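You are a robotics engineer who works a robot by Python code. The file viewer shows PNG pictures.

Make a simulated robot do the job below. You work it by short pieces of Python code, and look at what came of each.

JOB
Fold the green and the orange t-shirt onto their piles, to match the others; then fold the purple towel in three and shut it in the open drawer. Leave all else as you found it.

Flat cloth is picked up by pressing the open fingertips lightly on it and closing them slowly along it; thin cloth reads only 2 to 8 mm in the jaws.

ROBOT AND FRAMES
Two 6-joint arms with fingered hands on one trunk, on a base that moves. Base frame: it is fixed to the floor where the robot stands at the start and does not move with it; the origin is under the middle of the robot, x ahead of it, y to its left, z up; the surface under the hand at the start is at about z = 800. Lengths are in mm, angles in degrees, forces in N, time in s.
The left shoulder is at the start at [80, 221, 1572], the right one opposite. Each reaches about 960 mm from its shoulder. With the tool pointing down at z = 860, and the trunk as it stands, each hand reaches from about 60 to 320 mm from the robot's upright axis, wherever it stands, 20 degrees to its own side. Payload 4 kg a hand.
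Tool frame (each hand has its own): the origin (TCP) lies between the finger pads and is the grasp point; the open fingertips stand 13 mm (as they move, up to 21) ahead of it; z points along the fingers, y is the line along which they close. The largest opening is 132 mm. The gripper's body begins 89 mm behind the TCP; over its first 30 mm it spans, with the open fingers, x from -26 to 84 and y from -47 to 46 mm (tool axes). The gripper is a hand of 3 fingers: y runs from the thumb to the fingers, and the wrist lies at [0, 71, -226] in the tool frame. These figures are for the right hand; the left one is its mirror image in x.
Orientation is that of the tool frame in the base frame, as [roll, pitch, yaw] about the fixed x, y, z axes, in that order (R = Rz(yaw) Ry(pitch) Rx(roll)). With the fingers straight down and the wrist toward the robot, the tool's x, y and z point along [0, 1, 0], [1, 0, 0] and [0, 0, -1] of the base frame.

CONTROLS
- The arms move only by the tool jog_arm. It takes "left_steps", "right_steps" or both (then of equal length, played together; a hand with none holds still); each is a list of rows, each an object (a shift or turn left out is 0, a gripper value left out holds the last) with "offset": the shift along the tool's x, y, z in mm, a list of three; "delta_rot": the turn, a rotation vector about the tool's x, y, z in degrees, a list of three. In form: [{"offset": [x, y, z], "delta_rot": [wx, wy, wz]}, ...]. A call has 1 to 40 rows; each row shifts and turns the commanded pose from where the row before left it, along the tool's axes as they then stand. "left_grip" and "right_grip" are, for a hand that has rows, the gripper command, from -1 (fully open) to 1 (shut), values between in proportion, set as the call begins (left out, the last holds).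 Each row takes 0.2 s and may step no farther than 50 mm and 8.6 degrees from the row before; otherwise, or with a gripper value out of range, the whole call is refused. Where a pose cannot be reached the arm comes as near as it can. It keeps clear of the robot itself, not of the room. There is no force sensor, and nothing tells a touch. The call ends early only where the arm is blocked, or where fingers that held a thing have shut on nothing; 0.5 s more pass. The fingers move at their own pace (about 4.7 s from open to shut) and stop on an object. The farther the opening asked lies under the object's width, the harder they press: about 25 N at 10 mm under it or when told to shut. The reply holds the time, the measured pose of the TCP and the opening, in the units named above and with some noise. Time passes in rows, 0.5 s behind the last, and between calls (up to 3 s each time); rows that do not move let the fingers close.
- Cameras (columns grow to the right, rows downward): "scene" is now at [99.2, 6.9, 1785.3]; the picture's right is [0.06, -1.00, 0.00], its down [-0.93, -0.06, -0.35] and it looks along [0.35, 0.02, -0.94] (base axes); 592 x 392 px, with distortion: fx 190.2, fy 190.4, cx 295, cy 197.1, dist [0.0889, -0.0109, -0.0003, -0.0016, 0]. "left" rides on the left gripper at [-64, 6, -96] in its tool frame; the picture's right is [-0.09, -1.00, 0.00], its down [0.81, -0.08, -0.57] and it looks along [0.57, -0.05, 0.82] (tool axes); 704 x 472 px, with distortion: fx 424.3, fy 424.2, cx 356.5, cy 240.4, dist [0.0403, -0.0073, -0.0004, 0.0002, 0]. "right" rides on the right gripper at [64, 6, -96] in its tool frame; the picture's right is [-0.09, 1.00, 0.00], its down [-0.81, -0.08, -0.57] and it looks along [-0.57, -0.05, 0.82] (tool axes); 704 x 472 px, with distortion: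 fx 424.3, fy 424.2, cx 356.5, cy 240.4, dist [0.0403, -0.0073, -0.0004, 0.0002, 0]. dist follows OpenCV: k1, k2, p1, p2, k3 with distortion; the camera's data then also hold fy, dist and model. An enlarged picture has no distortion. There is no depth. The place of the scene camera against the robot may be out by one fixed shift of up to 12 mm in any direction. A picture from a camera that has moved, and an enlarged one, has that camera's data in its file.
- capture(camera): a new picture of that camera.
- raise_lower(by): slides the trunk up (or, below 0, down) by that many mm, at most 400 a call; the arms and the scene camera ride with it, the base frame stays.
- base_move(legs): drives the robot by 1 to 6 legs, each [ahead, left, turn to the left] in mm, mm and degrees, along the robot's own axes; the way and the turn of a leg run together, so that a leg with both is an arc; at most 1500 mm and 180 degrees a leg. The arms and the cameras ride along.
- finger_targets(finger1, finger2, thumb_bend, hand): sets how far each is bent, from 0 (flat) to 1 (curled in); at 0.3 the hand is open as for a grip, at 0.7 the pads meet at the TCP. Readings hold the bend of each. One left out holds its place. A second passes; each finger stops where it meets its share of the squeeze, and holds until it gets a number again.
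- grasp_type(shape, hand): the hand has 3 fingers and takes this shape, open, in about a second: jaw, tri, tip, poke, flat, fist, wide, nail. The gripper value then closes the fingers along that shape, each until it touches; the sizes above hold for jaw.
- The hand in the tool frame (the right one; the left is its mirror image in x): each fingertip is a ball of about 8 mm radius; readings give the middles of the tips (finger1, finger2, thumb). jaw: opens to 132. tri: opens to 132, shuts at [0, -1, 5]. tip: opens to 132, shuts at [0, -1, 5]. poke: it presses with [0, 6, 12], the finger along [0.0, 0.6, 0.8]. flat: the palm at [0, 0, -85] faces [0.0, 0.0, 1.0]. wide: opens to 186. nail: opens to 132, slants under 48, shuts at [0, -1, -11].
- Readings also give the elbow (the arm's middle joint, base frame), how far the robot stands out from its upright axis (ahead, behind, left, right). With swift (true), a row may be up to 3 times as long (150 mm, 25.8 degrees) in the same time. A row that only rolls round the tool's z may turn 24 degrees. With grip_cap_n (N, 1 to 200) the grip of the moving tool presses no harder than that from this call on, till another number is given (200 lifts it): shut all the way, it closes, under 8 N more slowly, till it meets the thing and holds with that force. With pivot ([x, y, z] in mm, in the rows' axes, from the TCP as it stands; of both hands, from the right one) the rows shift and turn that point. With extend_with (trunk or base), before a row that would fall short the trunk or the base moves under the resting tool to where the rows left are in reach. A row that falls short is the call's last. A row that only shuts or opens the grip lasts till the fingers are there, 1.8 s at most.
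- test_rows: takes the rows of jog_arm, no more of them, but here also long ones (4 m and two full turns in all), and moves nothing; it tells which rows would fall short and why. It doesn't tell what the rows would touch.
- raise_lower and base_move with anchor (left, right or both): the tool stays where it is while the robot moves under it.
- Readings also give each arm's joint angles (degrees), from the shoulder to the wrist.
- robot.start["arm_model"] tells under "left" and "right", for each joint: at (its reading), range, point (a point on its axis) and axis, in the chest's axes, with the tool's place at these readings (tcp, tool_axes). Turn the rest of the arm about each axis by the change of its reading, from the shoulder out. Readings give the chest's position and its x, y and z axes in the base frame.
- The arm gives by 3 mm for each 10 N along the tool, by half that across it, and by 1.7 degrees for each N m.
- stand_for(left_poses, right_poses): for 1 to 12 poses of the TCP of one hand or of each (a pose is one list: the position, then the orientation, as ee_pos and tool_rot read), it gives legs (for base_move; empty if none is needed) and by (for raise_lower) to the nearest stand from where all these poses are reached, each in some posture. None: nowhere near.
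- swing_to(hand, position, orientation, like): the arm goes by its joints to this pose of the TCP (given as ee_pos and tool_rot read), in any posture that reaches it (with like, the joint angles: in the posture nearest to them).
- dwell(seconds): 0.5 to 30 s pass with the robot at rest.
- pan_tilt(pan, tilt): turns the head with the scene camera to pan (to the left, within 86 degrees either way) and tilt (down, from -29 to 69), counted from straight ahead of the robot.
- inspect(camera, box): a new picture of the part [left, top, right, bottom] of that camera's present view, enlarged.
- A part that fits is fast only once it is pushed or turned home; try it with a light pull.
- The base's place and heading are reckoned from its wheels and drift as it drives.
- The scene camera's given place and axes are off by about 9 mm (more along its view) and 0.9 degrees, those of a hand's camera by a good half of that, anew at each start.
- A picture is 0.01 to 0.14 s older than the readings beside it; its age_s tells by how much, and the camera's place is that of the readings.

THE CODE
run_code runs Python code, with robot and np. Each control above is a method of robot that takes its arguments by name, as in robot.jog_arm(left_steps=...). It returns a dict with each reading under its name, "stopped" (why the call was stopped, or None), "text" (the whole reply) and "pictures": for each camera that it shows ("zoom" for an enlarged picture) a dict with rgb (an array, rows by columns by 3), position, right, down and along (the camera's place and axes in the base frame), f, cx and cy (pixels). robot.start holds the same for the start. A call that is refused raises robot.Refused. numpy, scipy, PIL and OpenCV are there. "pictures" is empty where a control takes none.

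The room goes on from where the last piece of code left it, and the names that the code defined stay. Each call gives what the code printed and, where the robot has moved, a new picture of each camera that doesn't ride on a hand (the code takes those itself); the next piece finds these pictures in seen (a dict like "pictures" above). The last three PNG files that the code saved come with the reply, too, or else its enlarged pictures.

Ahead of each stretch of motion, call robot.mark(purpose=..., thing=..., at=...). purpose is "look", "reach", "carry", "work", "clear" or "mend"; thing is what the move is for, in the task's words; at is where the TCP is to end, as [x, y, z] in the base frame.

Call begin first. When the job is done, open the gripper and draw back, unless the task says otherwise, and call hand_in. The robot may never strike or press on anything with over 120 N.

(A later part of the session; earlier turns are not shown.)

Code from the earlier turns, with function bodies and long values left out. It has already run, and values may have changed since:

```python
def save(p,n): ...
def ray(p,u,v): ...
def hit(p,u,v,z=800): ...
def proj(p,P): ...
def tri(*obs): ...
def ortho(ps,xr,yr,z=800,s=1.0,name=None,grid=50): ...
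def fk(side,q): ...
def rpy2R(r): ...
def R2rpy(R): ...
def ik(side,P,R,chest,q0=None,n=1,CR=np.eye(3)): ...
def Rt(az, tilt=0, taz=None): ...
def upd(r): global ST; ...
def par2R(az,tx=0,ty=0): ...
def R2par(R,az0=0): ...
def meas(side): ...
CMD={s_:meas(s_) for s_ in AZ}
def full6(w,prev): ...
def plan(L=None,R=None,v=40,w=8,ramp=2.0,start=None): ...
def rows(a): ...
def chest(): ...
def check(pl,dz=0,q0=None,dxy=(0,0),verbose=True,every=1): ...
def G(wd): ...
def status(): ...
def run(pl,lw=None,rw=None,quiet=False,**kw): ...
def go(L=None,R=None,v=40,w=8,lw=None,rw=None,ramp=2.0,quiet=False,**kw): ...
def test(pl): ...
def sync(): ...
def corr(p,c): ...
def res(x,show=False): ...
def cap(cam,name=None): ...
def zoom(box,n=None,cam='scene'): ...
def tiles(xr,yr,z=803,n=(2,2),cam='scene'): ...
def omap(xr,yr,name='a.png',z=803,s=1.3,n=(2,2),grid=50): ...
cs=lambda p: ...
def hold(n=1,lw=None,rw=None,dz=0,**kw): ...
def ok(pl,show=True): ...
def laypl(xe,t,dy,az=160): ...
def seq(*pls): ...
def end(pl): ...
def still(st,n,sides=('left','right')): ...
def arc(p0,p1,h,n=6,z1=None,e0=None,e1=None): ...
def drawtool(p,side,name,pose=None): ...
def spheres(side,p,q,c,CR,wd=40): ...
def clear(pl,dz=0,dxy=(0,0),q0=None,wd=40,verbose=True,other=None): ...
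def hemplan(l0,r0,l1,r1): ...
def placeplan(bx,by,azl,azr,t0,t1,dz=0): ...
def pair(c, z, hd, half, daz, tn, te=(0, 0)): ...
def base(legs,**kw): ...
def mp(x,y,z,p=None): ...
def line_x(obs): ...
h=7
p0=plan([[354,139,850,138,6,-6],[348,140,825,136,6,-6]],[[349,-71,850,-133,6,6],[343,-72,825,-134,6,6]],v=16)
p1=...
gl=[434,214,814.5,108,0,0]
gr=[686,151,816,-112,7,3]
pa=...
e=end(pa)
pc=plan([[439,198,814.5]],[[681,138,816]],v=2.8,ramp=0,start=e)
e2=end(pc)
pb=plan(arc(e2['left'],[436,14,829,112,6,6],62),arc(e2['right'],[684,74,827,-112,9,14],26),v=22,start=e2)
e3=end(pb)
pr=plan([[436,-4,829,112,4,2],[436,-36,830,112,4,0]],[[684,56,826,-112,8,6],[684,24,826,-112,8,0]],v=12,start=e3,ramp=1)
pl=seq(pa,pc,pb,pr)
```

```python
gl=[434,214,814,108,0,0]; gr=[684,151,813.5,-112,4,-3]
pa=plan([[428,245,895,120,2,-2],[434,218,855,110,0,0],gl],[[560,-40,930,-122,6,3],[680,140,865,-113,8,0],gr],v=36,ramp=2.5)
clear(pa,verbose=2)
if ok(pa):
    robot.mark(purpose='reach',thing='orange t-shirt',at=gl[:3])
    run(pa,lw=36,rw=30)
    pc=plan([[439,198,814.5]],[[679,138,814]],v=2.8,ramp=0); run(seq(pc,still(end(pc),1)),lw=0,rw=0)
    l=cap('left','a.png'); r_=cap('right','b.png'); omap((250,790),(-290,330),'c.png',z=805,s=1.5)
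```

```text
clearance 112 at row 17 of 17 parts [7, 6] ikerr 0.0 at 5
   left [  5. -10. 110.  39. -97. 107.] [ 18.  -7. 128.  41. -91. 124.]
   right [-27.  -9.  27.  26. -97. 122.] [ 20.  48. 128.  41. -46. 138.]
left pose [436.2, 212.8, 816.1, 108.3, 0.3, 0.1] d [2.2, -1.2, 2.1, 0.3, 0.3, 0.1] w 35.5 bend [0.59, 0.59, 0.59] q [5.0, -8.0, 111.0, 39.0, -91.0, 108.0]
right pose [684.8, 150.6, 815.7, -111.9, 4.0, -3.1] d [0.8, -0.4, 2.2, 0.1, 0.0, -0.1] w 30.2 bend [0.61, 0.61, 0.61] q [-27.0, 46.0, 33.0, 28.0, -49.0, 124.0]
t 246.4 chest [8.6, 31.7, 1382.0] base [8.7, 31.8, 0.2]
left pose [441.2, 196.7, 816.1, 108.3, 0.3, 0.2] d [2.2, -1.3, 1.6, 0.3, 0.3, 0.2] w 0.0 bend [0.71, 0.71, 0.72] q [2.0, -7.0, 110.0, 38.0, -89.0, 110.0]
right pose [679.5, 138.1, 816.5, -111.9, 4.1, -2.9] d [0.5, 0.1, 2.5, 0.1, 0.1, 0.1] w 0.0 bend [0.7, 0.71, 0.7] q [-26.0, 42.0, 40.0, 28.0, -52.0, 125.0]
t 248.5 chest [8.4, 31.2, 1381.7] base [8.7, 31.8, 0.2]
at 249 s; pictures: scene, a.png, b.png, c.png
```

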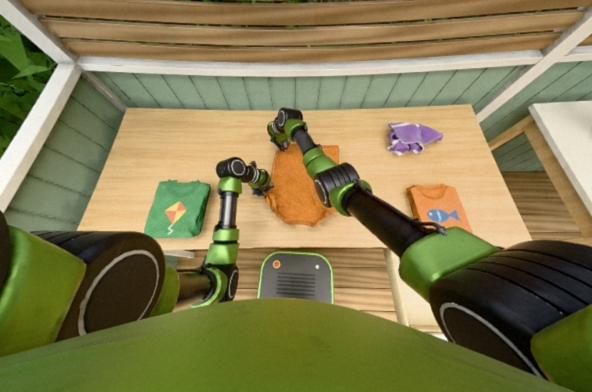

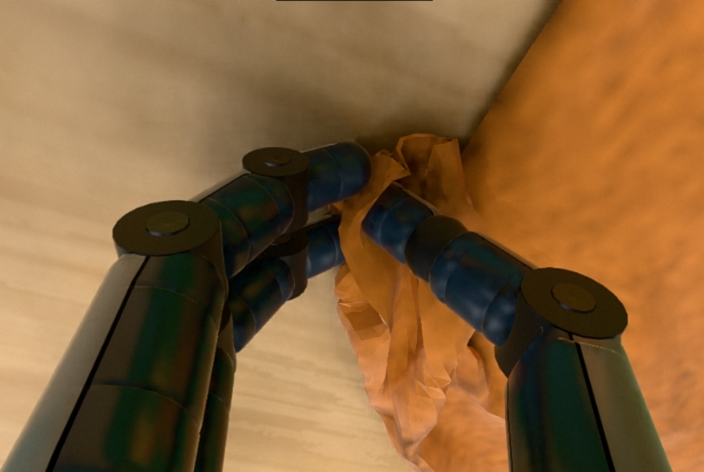

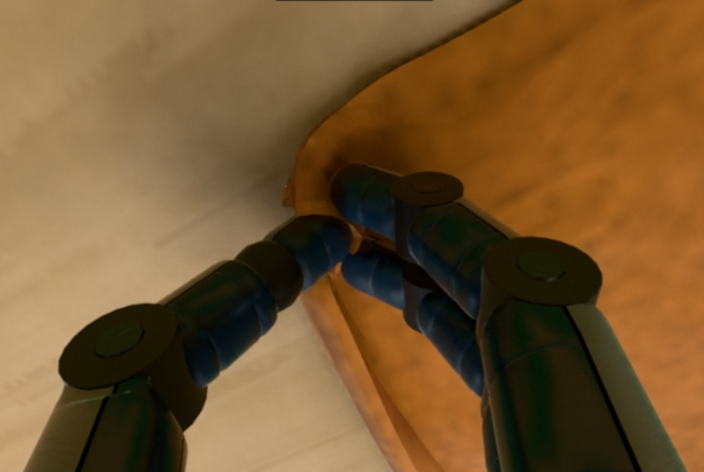

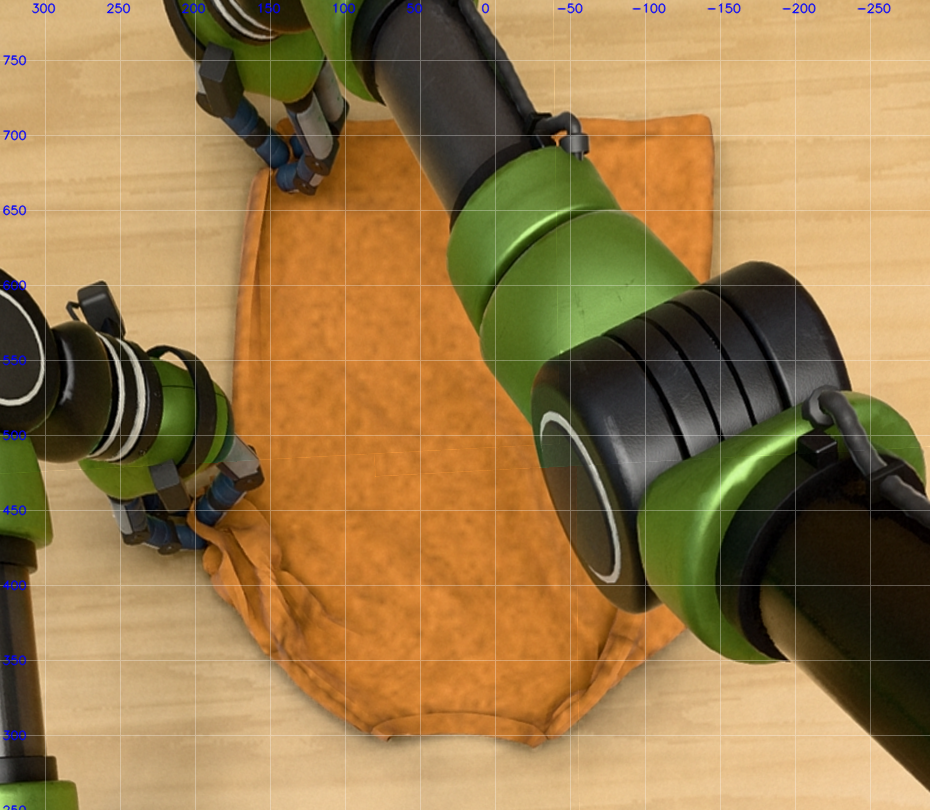

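```python
pb=plan(arc(CMD['left'],[428,14,829,112,6,6],62),arc(CMD['right'],[684,72,827,-112,8,12],26),v=22)
robot.mark(purpose='work',thing='orange t-shirt',at=[428,14,829])
print(len(pb['left']),ok(pb)); h=6
run({s_:p[:h+1] for s_,p in pb.items()})
l=cap('left','a.png'); r_=cap('right','b.png'); omap((250,790),(-290,330),'c.png',z=805,s=1.5);
```

```text
15 True
left pose [436.6, 128.3, 879.0, 109.3, 2.2, 2.4] d [1.7, -0.7, -1.1, -0.2, -0.0, 0.1] w 0.0 bend [0.71, 0.71, 0.73] q [-12.0, -7.0, 120.0, 31.0, -89.0, 127.0]
right pose [680.2, 112.6, 843.3, -112.1, 5.1, 2.6] d [-0.7, -0.6, -1.1, -0.1, -0.4, -0.1] w 0.0 bend [0.71, 0.71, 0.7] q [-22.0, 35.0, 56.0, 33.0, -59.0, 124.0]
t 251.2 chest [10.0, 31.7, 1381.7] base [8.7, 31.8, 0.2]
at 251 s; pictures: scene, a.png, b.png, c.png
```

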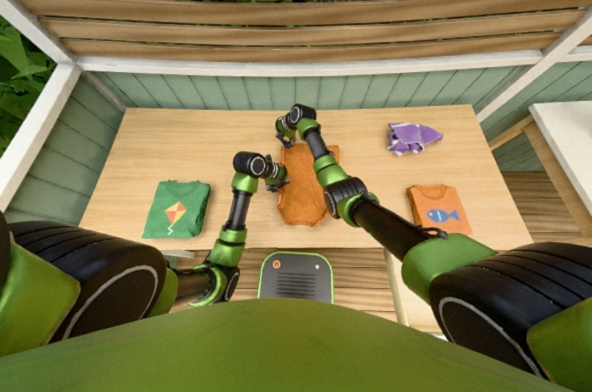

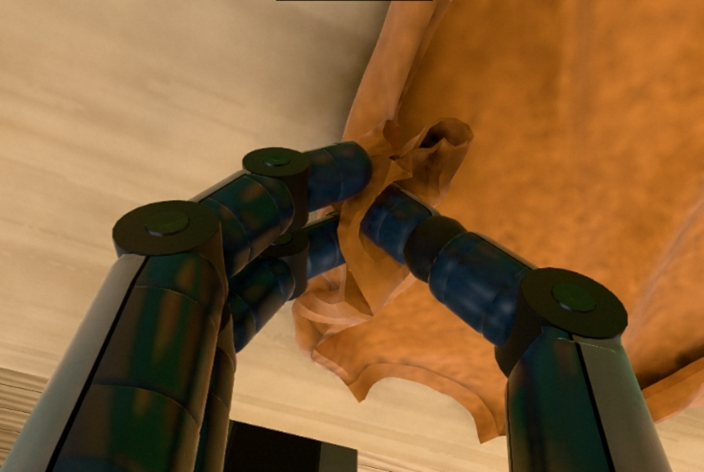

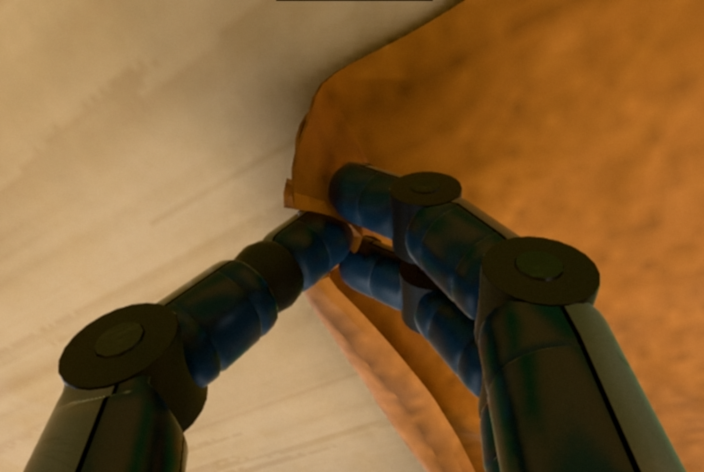

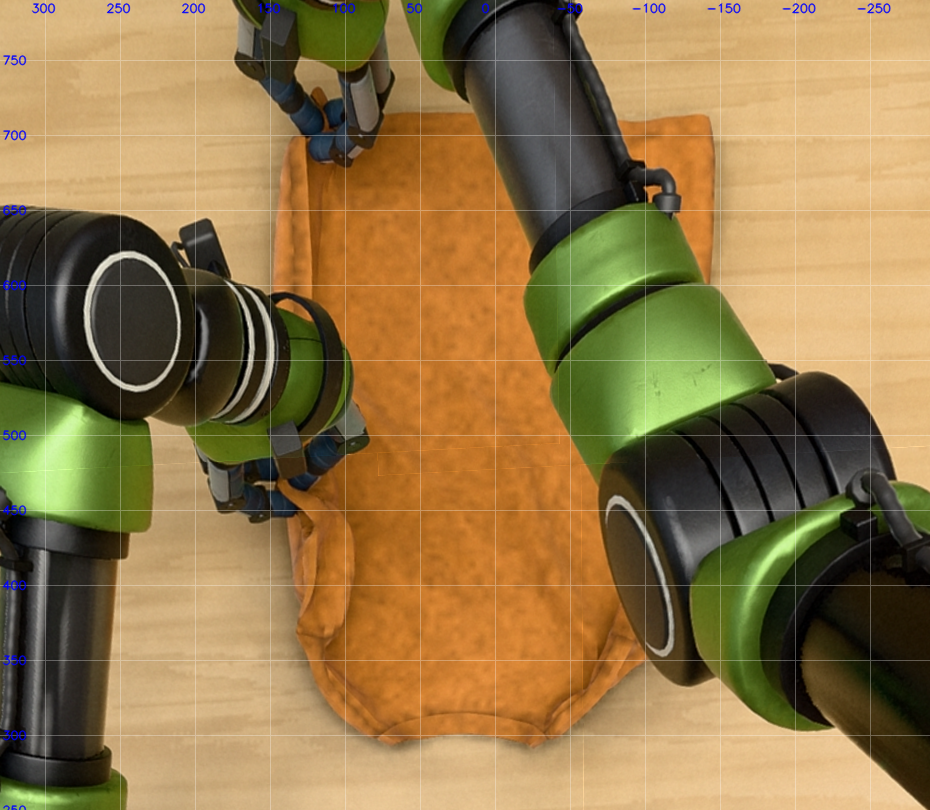

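```python
run({s_:p[h:] for s_,p in pb.items()})
l=cap('left','a.png'); r_=cap('right','b.png'); omap((250,790),(-290,330),'c.png',z=805,s=1.5);
```

```text
left pose [429.4, 12.5, 827.6, 111.9, 5.8, 6.1] d [1.4, -1.5, -1.4, -0.1, -0.2, 0.1] w 0.0 bend [0.71, 0.71, 0.73] q [-34.0, -4.0, 109.0, 15.0, -71.0, 143.0]
right pose [682.8, 71.0, 826.4, -112.1, 7.7, 12.0] d [-1.2, -1.0, -0.6, -0.1, -0.3, -0.0] w 0.0 bend [0.71, 0.71, 0.7] q [-15.0, 29.0, 60.0, 47.0, -58.0, 112.0]
t 253.3 chest [9.9, 31.1, 1381.7] base [8.7, 31.8, 0.2]
at 253 s; pictures: scene, a.png, b.png, c.png
```

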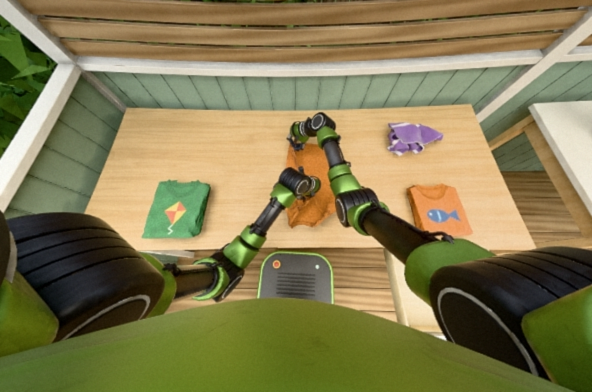

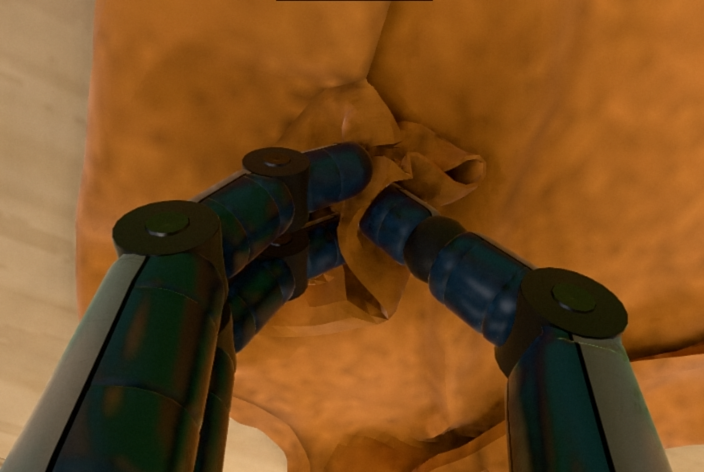

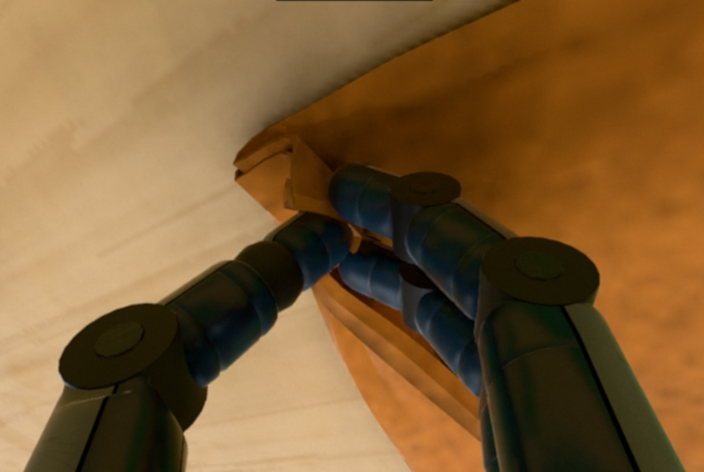

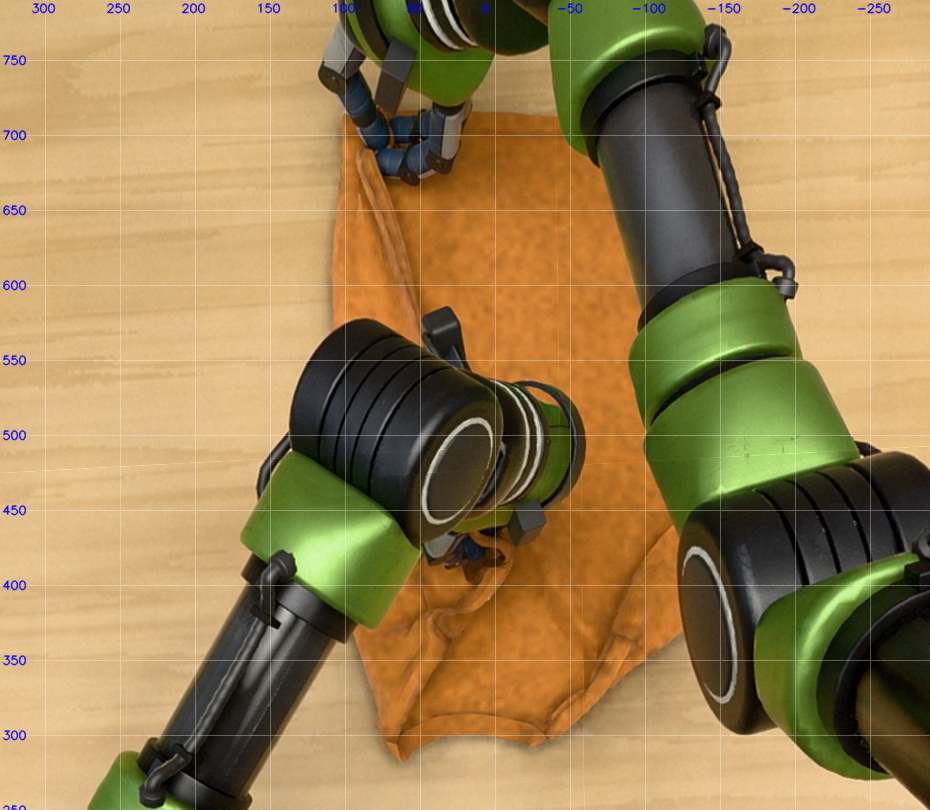

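```python
p0=plan([[398,4,829,112,6,4]],[[685,71,827,-112,8,10]],v=12); e=end(p0)
pr=plan([[396,-12,830,112,4,2],[394,-38,833,112,4,0]],[[685,54,826,-112,8,5],[685,22,826,-112,8,0]],v=12,start=e,ramp=1); e=end(pr)
p2=plan([[392,-30,880,112,5,0],[470,150,935,115,6,-3],[640,20,915,114,8,-4],[680,-105,870,113,8,0]],[[680,10,875,-112,8,0],[590,-160,935,-118,6,2],[470,-230,915,-116,3,2],[438,-195,875,-112,1,0]],v=38,start=e)
pl=seq(p0,pr,p2); clear(pl,verbose=2)
if ok(pl):
    run(p0,quiet=True)
    robot.mark(purpose='clear',thing='orange t-shirt',at=[392,-30,880])
    run(seq(still(CMD,2),pr),lw=40,rw=36,quiet=True)
    robot.mark(purpose='reach',thing='orange t-shirt',at=[434,-175,814])
    h=11; run({s_:p[:h+1] for s_,p in p2.items()})
    l=cap('left','a.png'); r_=cap('right','b.png'); omap((250,790),(-290,330),'c.png',z=805,s=1.5);
```

```text
clearance 15 at row 13 of 30 parts [2, 20] ikerr 0.0 at 29
   left [-40.  -8.  53.  15. -92. 129.] [ -5.  39. 127.  36. -55. 151.]
   right [ -16.   -6.   58.   32. -104.  111.] [ 18.  31. 119.  47. -57. 123.]
left pose [557.7, 103.4, 927.9, 114.9, 7.1, -3.5] d [1.0, -2.2, -1.3, 0.3, -0.0, 0.2] w 40.5 bend [0.58, 0.58, 0.58] q [-10.0, 9.0, 109.0, 34.0, -85.0, 130.0]
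right pose [524.8, -208.6, 928.1, -117.2, 4.5, 2.0] d [-1.2, -1.4, -0.9, 0.2, -0.1, -0.0] w 37.5 bend [0.59, 0.59, 0.59] q [13.0, 6.0, 113.0, 42.0, -100.0, 118.0]
t 260.5 chest [9.5, 30.7, 1381.7] base [8.7, 31.8, 0.2]
at 260 s; pictures: scene, a.png, b.png, c.png
```

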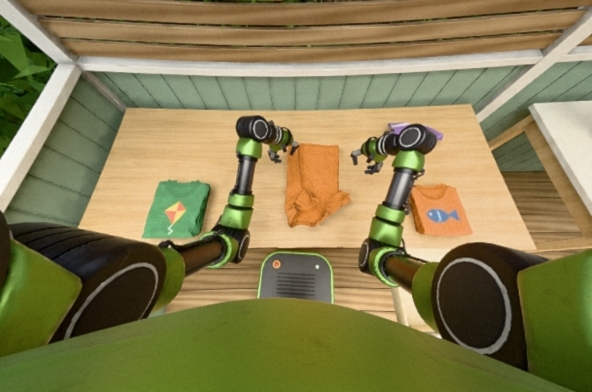

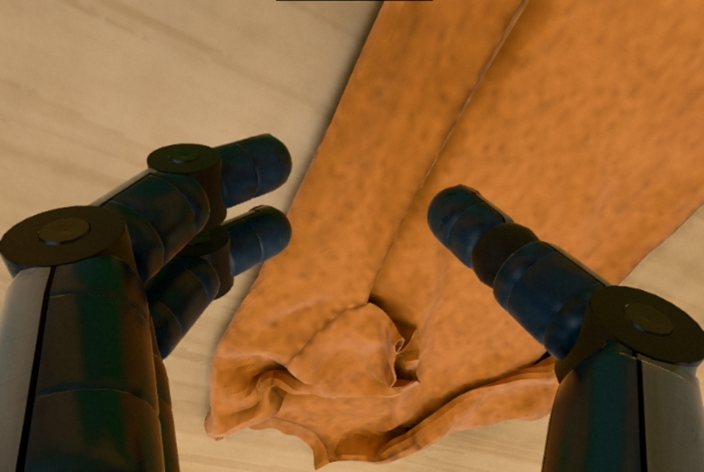

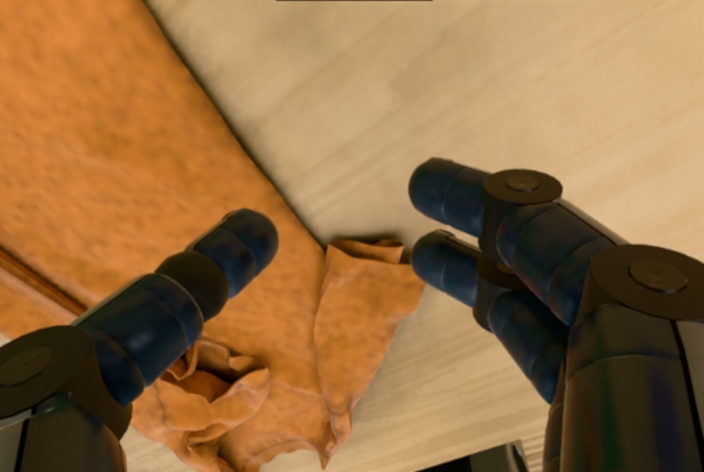

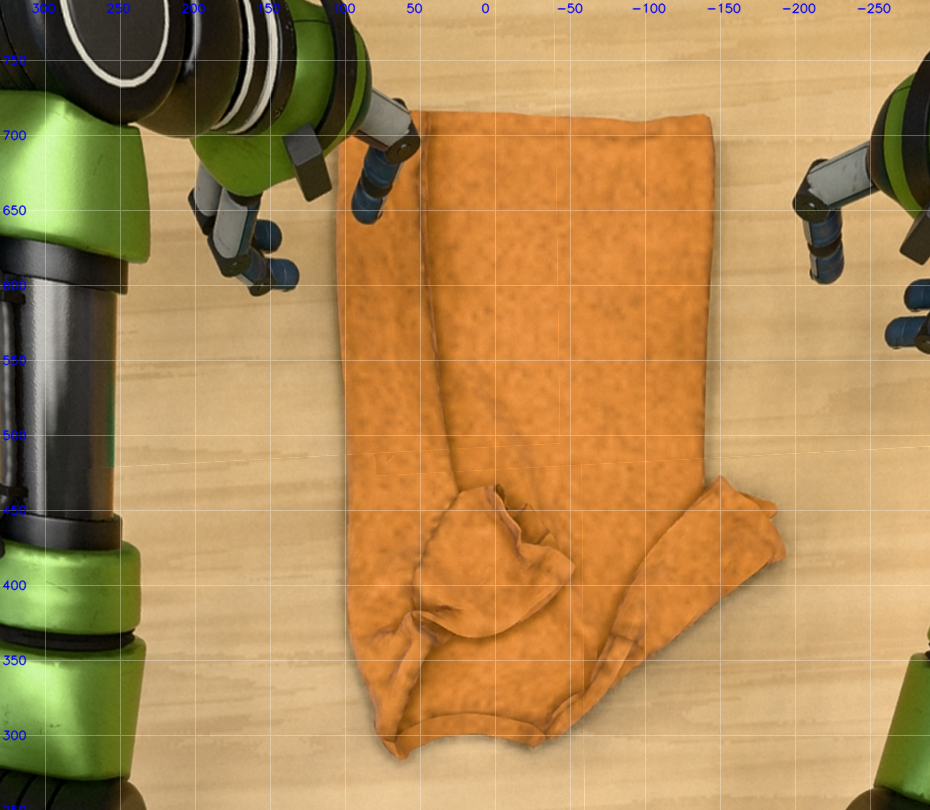

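```python
gl=[683,-121,813.5,112,4,3]; gr=[430,-176,814,-108,0,0]
pa=plan([[660,-30,905,114,8,-4],[680,-112,860,113,8,0],gl],[[470,-205,905,-114,2,1],[432,-182,858,-110,0,0],gr],v=32,ramp=2.5)
clear(pa,verbose=2)
if ok(pa):
    run(pa,lw=34,rw=36)
    pc=plan([[677,-106,814]],[[435,-160,814.5]],v=2.8,ramp=0); run(seq(pc,still(end(pc),1)),lw=0,rw=0)
    l=cap('left','a.png'); r_=cap('right','b.png'); omap((250,790),(-290,330),'c.png',z=805,s=1.5)
```

```text
clearance 110 at row 11 of 13 parts [6, 7] ikerr 3.8 at 13
   left [-30.  10.  12.  26. -85. 119.] [ -9.  56. 108.  35. -38. 131.]
   right [   9.   -8.  110.   39. -102.  105.] [ 13.   7. 118.  42. -94. 119.]
left hand would fall short: row 13 (row 13: the arm is stretched; short by 7.0 mm and 1.0 degrees; the last pose is in reach with the trunk moved by -150.0 mm; with extend_with the robot looks for a place from which the rows are in reach)
at 260 s; pictures: scene
```

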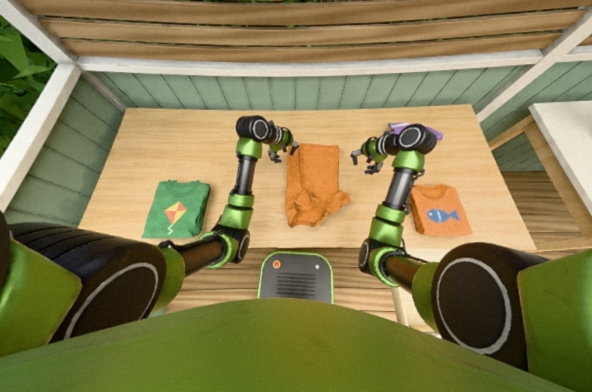

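```python
gl=[679,-122,813.8,122,6.5,3]
pa=plan([[655,-30,905,118,8,-4],[676,-112,860,121,9,0],gl],[[470,-205,905,-114,2,1],[432,-182,858,-110,0,0],gr],v=32,ramp=2.5)
clear(pa,verbose=2)
if ok(pa):
    run(pa,lw=34,rw=36)
    pc=plan([[671,-108,814.3]],[[435,-160,814.5]],v=2.8,ramp=0); run(seq(pc,still(end(pc),1)),lw=0,rw=0)
    l=cap('left','a.png'); r_=cap('right','b.png'); omap((250,790),(-290,330),'c.png',z=805,s=1.5)
```

```text
clearance 103 at row 11 of 13 parts [6, 7] ikerr 0.0 at 9
   left [-32.  10.  30.  19. -85. 129.] [ -9.  46. 108.  35. -39. 141.]
   right [   9.   -8.  110.   39. -102.  105.] [ 13.   7. 118.  42. -94. 119.]
left pose [681.6, -123.9, 816.3, 122.2, 6.7, 3.1] d [2.6, -1.9, 2.5, 0.2, 0.2, 0.1] w 35.0 bend [0.6, 0.6, 0.6] q [-32.0, 47.0, 31.0, 19.0, -39.0, 141.0]
right pose [429.8, -176.9, 816.2, -108.1, 0.1, 0.4] d [-0.2, -0.9, 2.2, -0.1, 0.1, 0.4] w 37.2 bend [0.59, 0.59, 0.59] q [10.0, -9.0, 111.0, 40.0, -94.0, 104.0]
t 263.6 chest [8.4, 30.3, 1382.0] base [8.7, 31.8, 0.2]
left pose [673.1, -111.4, 815.5, 122.2, 6.7, 3.2] d [2.1, -3.4, 1.2, 0.2, 0.2, 0.2] w 0.0 bend [0.7, 0.69, 0.7] q [-31.0, 42.0, 40.0, 18.0, -43.0, 142.0]
right pose [434.5, -161.7, 816.9, -108.2, -0.0, 0.3] d [-0.5, -1.7, 2.4, -0.2, -0.0, 0.3] w 0.0 bend [0.71, 0.71, 0.69] q [7.0, -8.0, 111.0, 39.0, -92.0, 107.0]
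t 265.8 chest [8.3, 29.8, 1381.7] base [8.7, 31.8, 0.2]
at 266 s; pictures: scene, a.png, b.png, c.png
```

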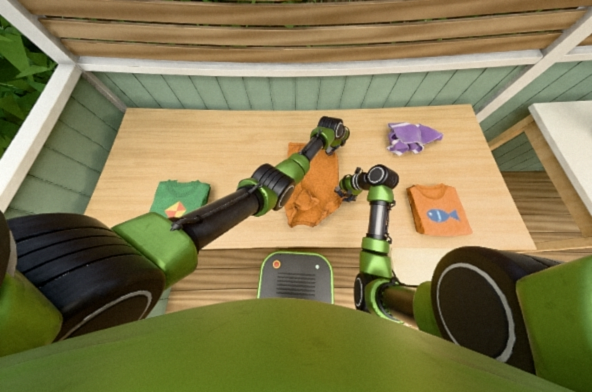

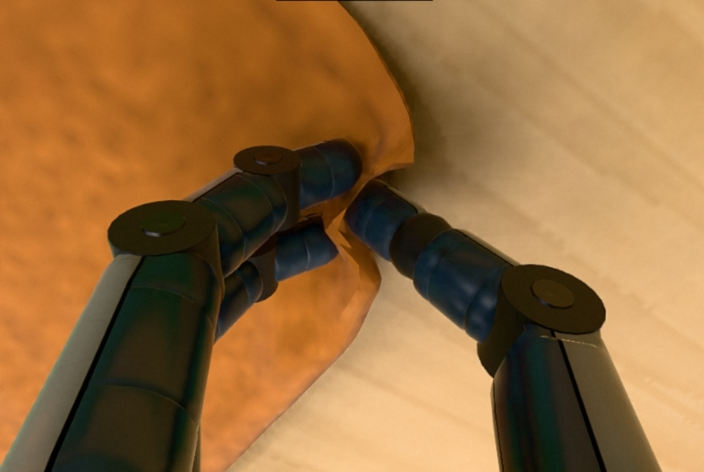

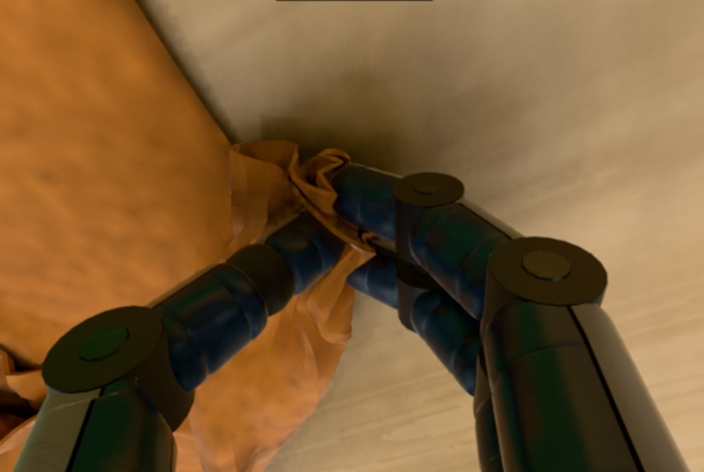

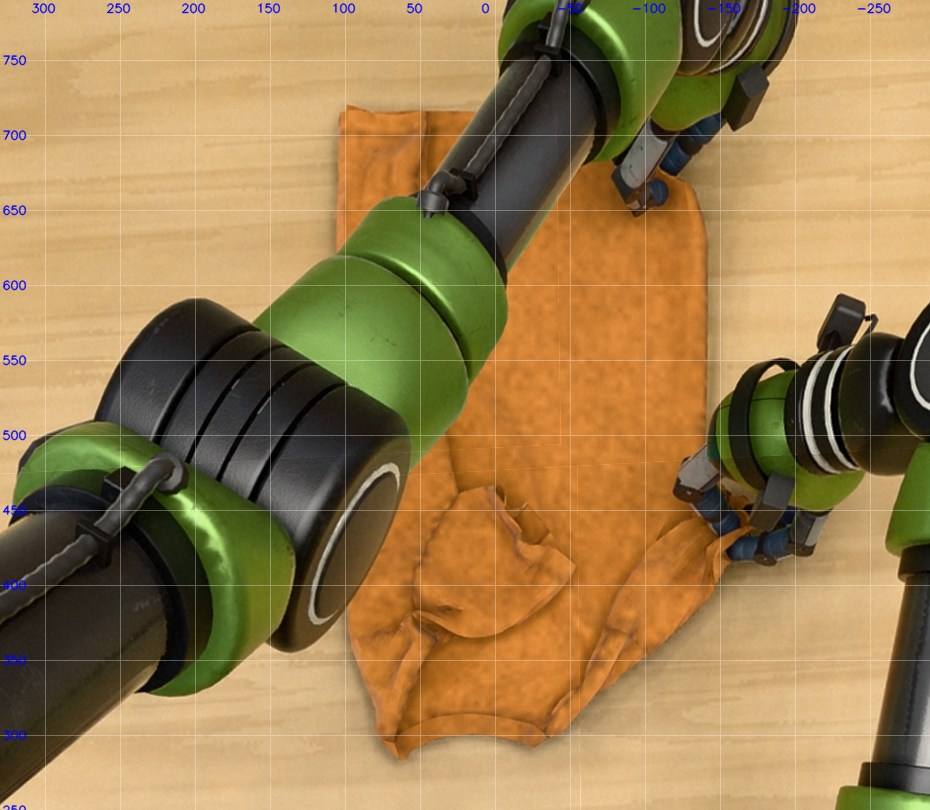

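```python
pb=plan(arc(CMD['left'],[677,-43,827,116,8,-12],26),arc(CMD['right'],[414,6,840,-112,6,-4],58),v=22)
clear(pb,verbose=2)
if ok(pb):
    robot.mark(purpose='work',thing='orange t-shirt',at=[414,6,840])
    run(pb)
    l=cap('left','a.png'); r_=cap('right','b.png'); omap((250,790),(-290,330),'c.png',z=805,s=1.5);
```

```text
clearance 63 at row 11 of 13 parts [21, 2] ikerr 0.0 at 4
   left [-31.  30.  40.  19. -54. 117.] [-19.  41.  60.  45. -43. 141.]
   right [-28.  -9. 110.  20. -94. 107.] [  6.  -8. 123.  39. -73. 138.]
left pose [678.3, -44.7, 825.6, 116.2, 8.0, -11.7] d [1.3, -1.7, -1.4, 0.2, -0.0, 0.3] w 0.0 bend [0.7, 0.7, 0.7] q [-20.0, 30.0, 58.0, 44.0, -52.0, 119.0]
right pose [413.3, 4.5, 840.1, -112.1, 5.8, -3.8] d [-0.7, -1.5, 0.1, -0.1, -0.2, 0.2] w 0.0 bend [0.71, 0.71, 0.73] q [-28.0, -10.0, 117.0, 20.0, -73.0, 137.0]
t 270.1 chest [9.6, 30.5, 1381.7] base [8.7, 31.8, 0.2]
at 270 s; pictures: scene, a.png, b.png, c.png
```

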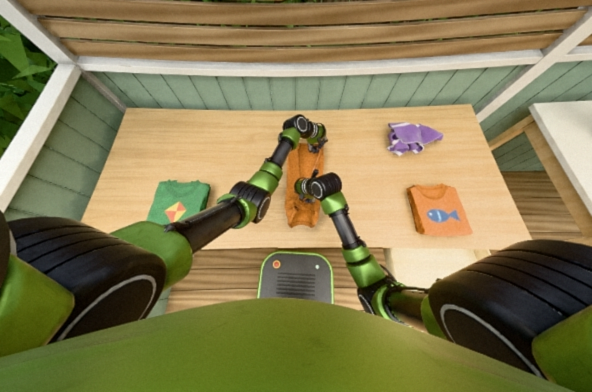

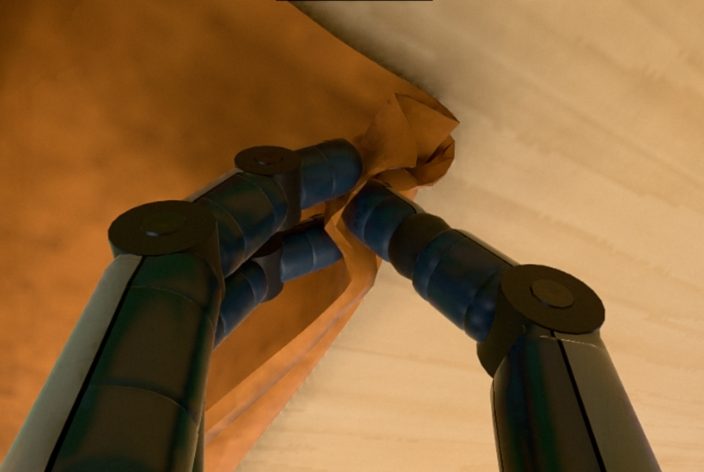

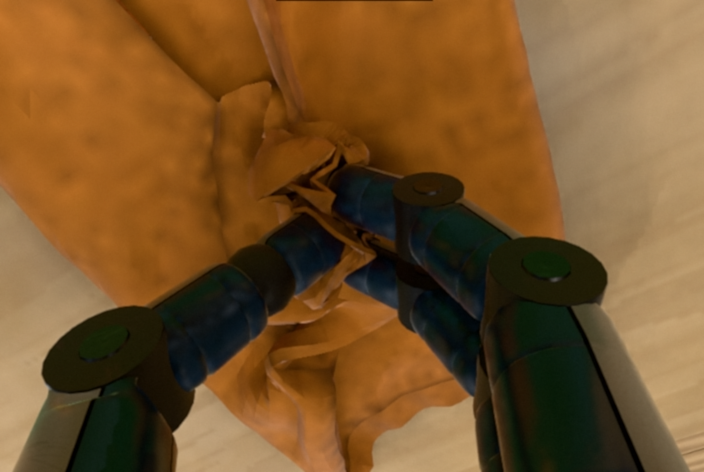

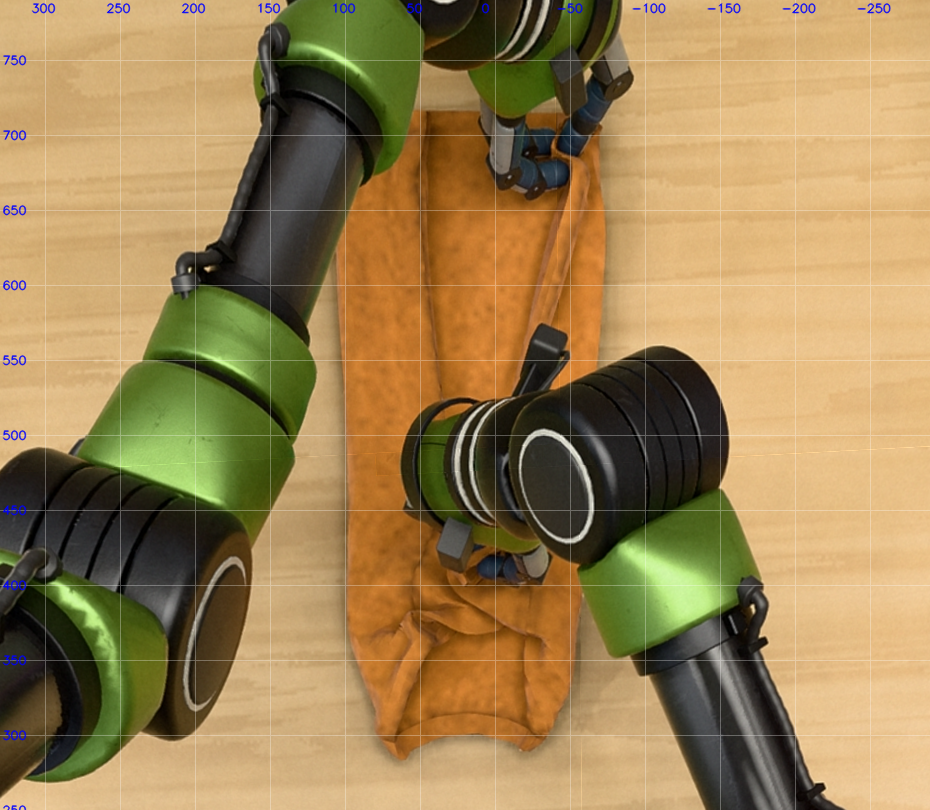

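```python
p0=plan([[679,-42,827,116,8,-10]],[[404,-14,836,-112,6,-2]],v=10); e=end(p0)
pr=plan([[679,-24,826,116,8,-5],[679,10,826,116,8,0]],[[404,-12,838,-112,6,0],[404,-4,850,-112,6,0]],v=12,start=e,ramp=1); e=end(pr)
p2=plan([[672,25,875,118,8,0],[600,190,925,140,6,-3]],[[408,-20,895,-114,6,0],[560,-150,925,-140,6,3]],v=36,start=e)
pl=seq(p0,pr,p2); clear(pl,verbose=2)
if ok(pl):
    run(p0,quiet=True)
    robot.mark(purpose='clear',thing='orange t-shirt',at=[560,-150,925])
    run(seq(still(CMD,2),pr,p2),lw=36,rw=36)
    l=cap('left','a.png'); r_=cap('right','b.png'); omap((250,790),(-190,230),'c.png',z=808,s=1.8);
```

```text
clearance 65 at row 0 of 21 parts [21, 2] ikerr 0.0 at 6
   left [-20.  12.  57.  26. -78. 118.] [ -1.  31. 104.  45. -52. 143.]
   right [-28. -13. 112.  20. -84. 132.] [  2.   6. 127.  29. -71. 142.]
left pose [601.4, 188.2, 924.8, 140.1, 5.8, -2.7] d [1.4, -1.8, -0.2, 0.1, -0.2, 0.3] w 37.8 bend [0.59, 0.59, 0.59] q [-1.0, 12.0, 105.0, 26.0, -78.0, 144.0]
right pose [559.7, -150.6, 923.9, -139.8, 5.9, 3.0] d [-0.3, -0.6, -1.1, 0.2, -0.1, 0.0] w 35.2 bend [0.59, 0.59, 0.59] q [3.0, 6.0, 113.0, 29.0, -81.0, 142.0]
t 276.4 chest [9.9, 30.8, 1381.7] base [8.7, 31.8, 0.2]
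at 276 s; pictures: scene, a.png, b.png, c.png
```

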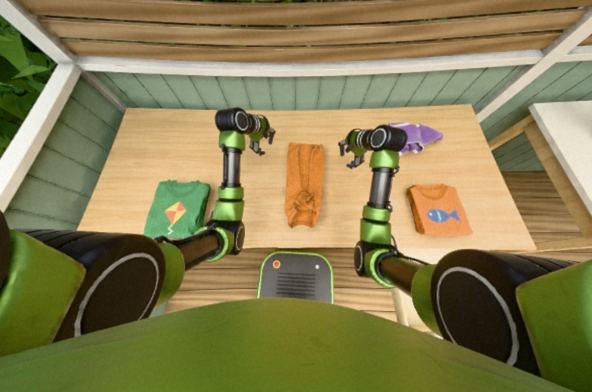

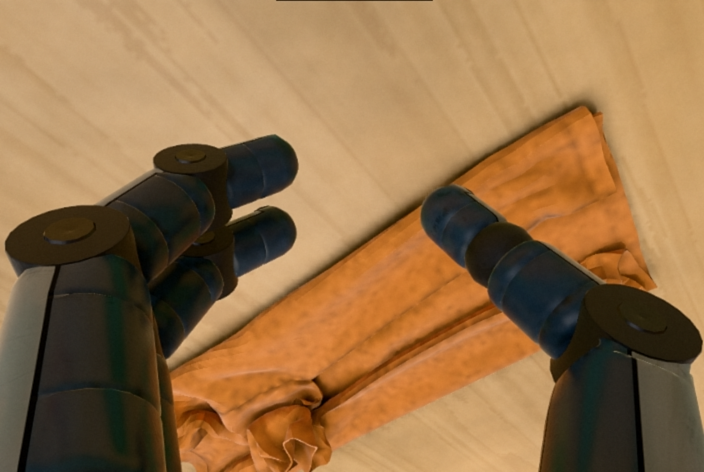

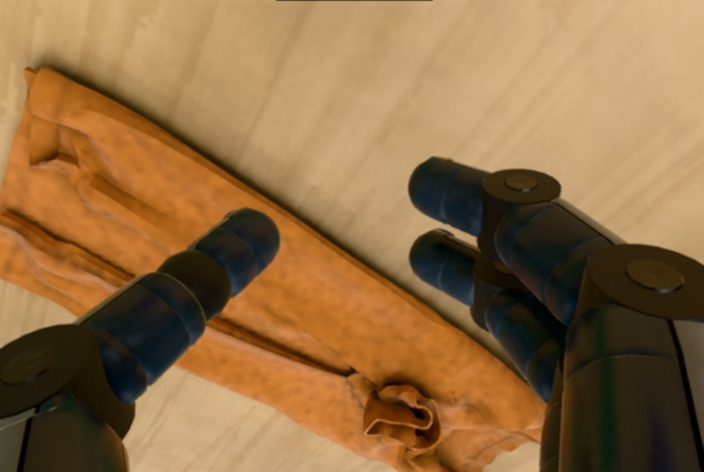

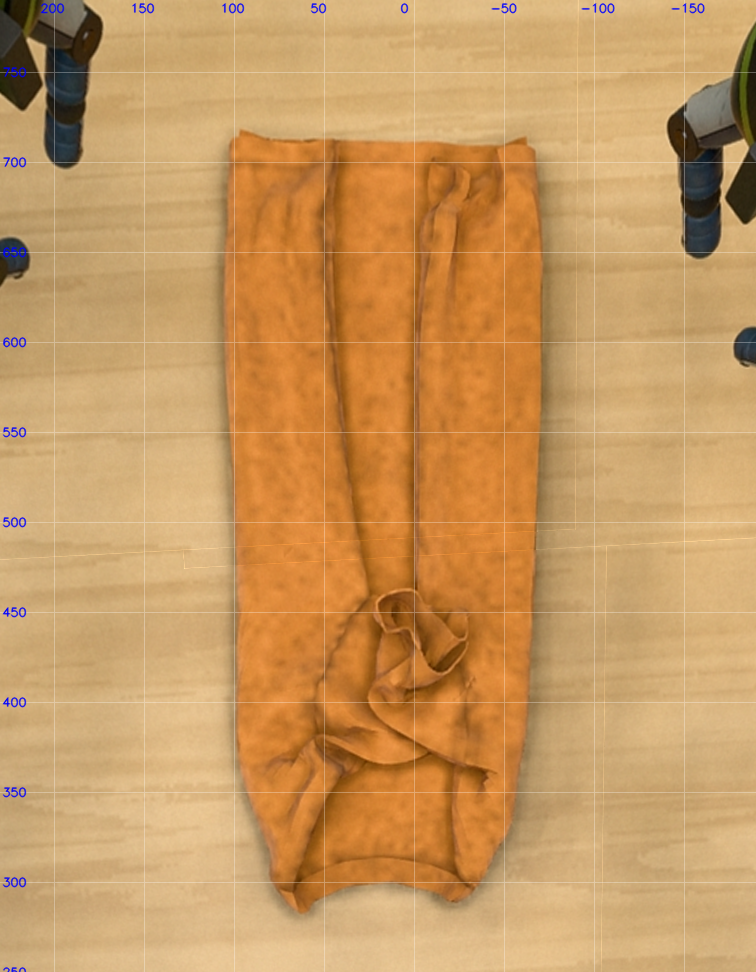

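```python
zl=zoom([160,350,360,472],'a.png','left'); zr=zoom([320,340,560,472],'b.png','right'); zs=zoom([280,180,330,230],'c.png')
```

```text
at 276 s; pictures: a.png, b.png, c.png
```

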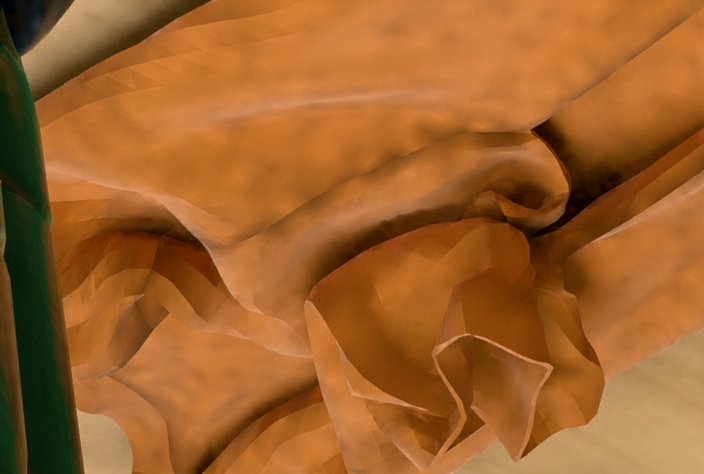

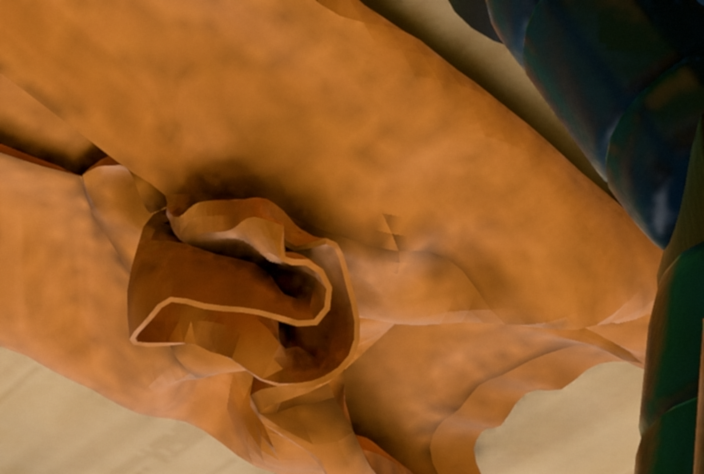

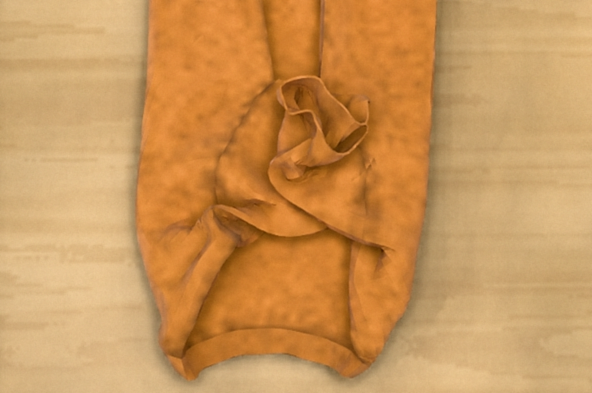

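```python
print(tri((zr,132,341),(zs,281,86)),tri((zr,132,341),(zl,552,368)),tri((zr,132,341),(zl,466,336)),tri((zl,552,368),(zs,305,77)),tri((zl,466,336),(zs,281,90)))
print(tri((zr,356,330),(zs,345,153)),tri((zl,308,300),(zs,270,172)),tri((zl,250,310),(zs,218,207)),tri((zl,533,131),(zs,273,82)))
```

```text
(array([437.7,  21.2, 849.7]), [0.1, 0.1]) (array([447.4,   8.6, 857.1]), [2.4, 2.4]) (array([437.5,  21.8, 849.3]), [0.1, 0.1]) (array([444.7,   6.5, 852. ]), [2.6, 2.6]) (array([436.2,  20.7, 848. ]), [0.3, 0.3])
(array([401.6, -15.1, 846.6]), [0.3, 0.3]) (array([396.1,  25.5, 824.6]), [1.1, 1.1]) (array([381.3,  43.6, 825.3]), [10.4, 10.4]) (array([457.3,  24.5, 810.5]), [0.8, 0.8])
at 276 s; pictures: none, as the robot has not moved
```

```python
g=[424,0,846,-108,3,0]
pa=plan(None,[[450,-40,905,-115,4,0],[425,-2,880,-109,3,0],g],v=30); e=end(pa)
pb=plan(None,[[424,22,846,-108,3,-4],[424,46,835,-108,3,-10]],v=12,start=e); e=end(pb)
pr=plan(None,[[424,62,836,-108,3,-6],[424,84,839,-108,3,-2],[440,80,885,-112,4,0]],v=14,start=e)
pl=seq(pa,pb,pr); clear(pl,wd=56,verbose=2)
if ok(pl):
    robot.mark(purpose='mend',thing='orange t-shirt',at=[424,46,835])
    run(pa,rw=56,quiet=True); hold(10,rw=0,quiet=True); cap('right','a.png'); run(pb)
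    cap('right','b.png'); zoom([270,165,350,235],'c.png')
```

```text
clearance 94 at row 27 of 27 parts [13, 15] ikerr 0.0 at 0
   left [ -1.  12. 104.  27. -78. 143.] [ -1.  12. 104.  27. -78. 143.]
   right [-35.  -7. 107.  15. -86. 131.] [  2.   6. 122.  29. -73. 146.]
left pose [601.3, 188.7, 925.0, 140.1, 5.8, -2.7] d [1.3, -1.3, 0.0, 0.1, -0.2, 0.3] w 37.8 bend [0.59, 0.59, 0.59] q [-1.0, 12.0, 105.0, 26.0, -78.0, 144.0]
right pose [423.9, 45.7, 834.3, -107.8, 3.0, -9.8] d [-0.1, -0.3, -0.7, 0.2, -0.0, 0.2] w 0.0 bend [0.71, 0.71, 0.7] q [-34.0, -2.0, 108.0, 15.0, -78.0, 141.0]
t 285.4 chest [9.5, 31.5, 1381.7] base [8.7, 31.8, 0.2]
at 285 s; pictures: scene, a.png, b.png, c.png
```

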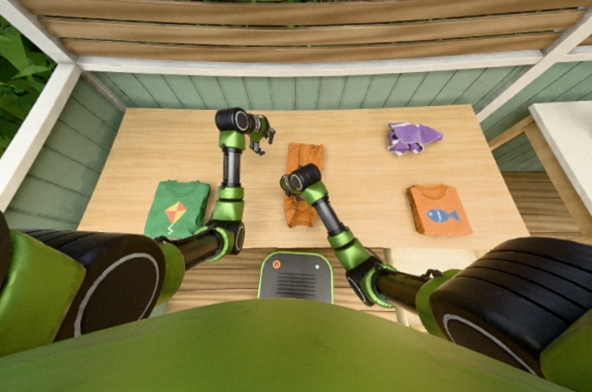

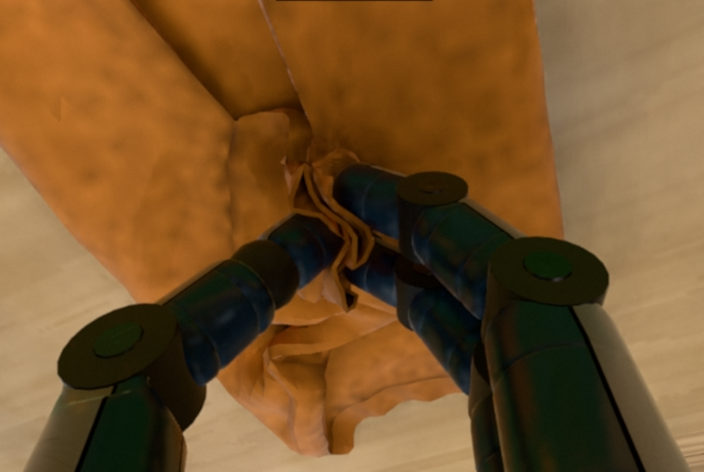

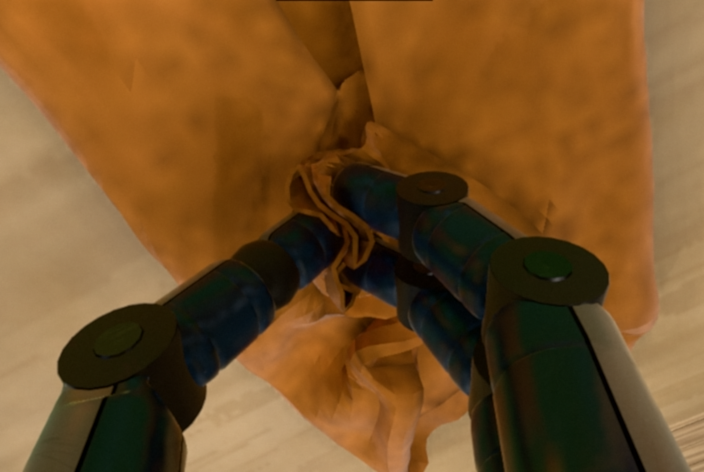

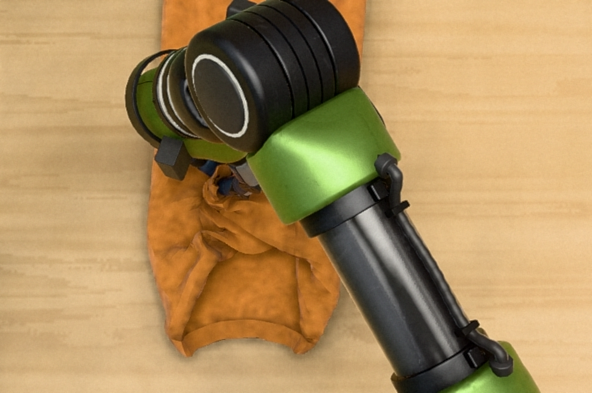

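```python
pr=plan([[601,188,925],[601,188,925],[610,186,922],[640,180,910,140,5,-3]],[[424,60,837,-108,3,-6],[424,80,841,-108,3,-2],[440,65,890,-112,4,0],[620,-140,915,-140,5,3]],v=30)
if ok(pr):
    robot.mark(purpose='clear',thing='orange t-shirt',at=[620,-140,915])
    run(seq(still(CMD,3),pr),rw=36)
    l=cap('left','a.png'); r_=cap('right','b.png'); omap((250,790),(-190,230),'c.png',z=808,s=1.8);
```

```text
left pose [641.0, 178.8, 910.5, 140.0, 5.3, -2.7] d [1.0, -1.2, 0.5, 0.0, 0.3, 0.3] w 37.8 bend [0.59, 0.59, 0.59] q [-2.0, 17.0, 95.0, 26.0, -74.0, 143.0]
right pose [619.7, -140.8, 913.7, -140.0, 4.9, 3.1] d [-0.3, -0.8, -1.3, 0.0, -0.1, 0.1] w 36.2 bend [0.59, 0.59, 0.59] q [1.0, 14.0, 100.0, 28.0, -78.0, 142.0]
t 290.1 chest [10.4, 30.9, 1381.7] base [8.7, 31.8, 0.2]
at 290 s; pictures: scene, a.png, b.png, c.png
```

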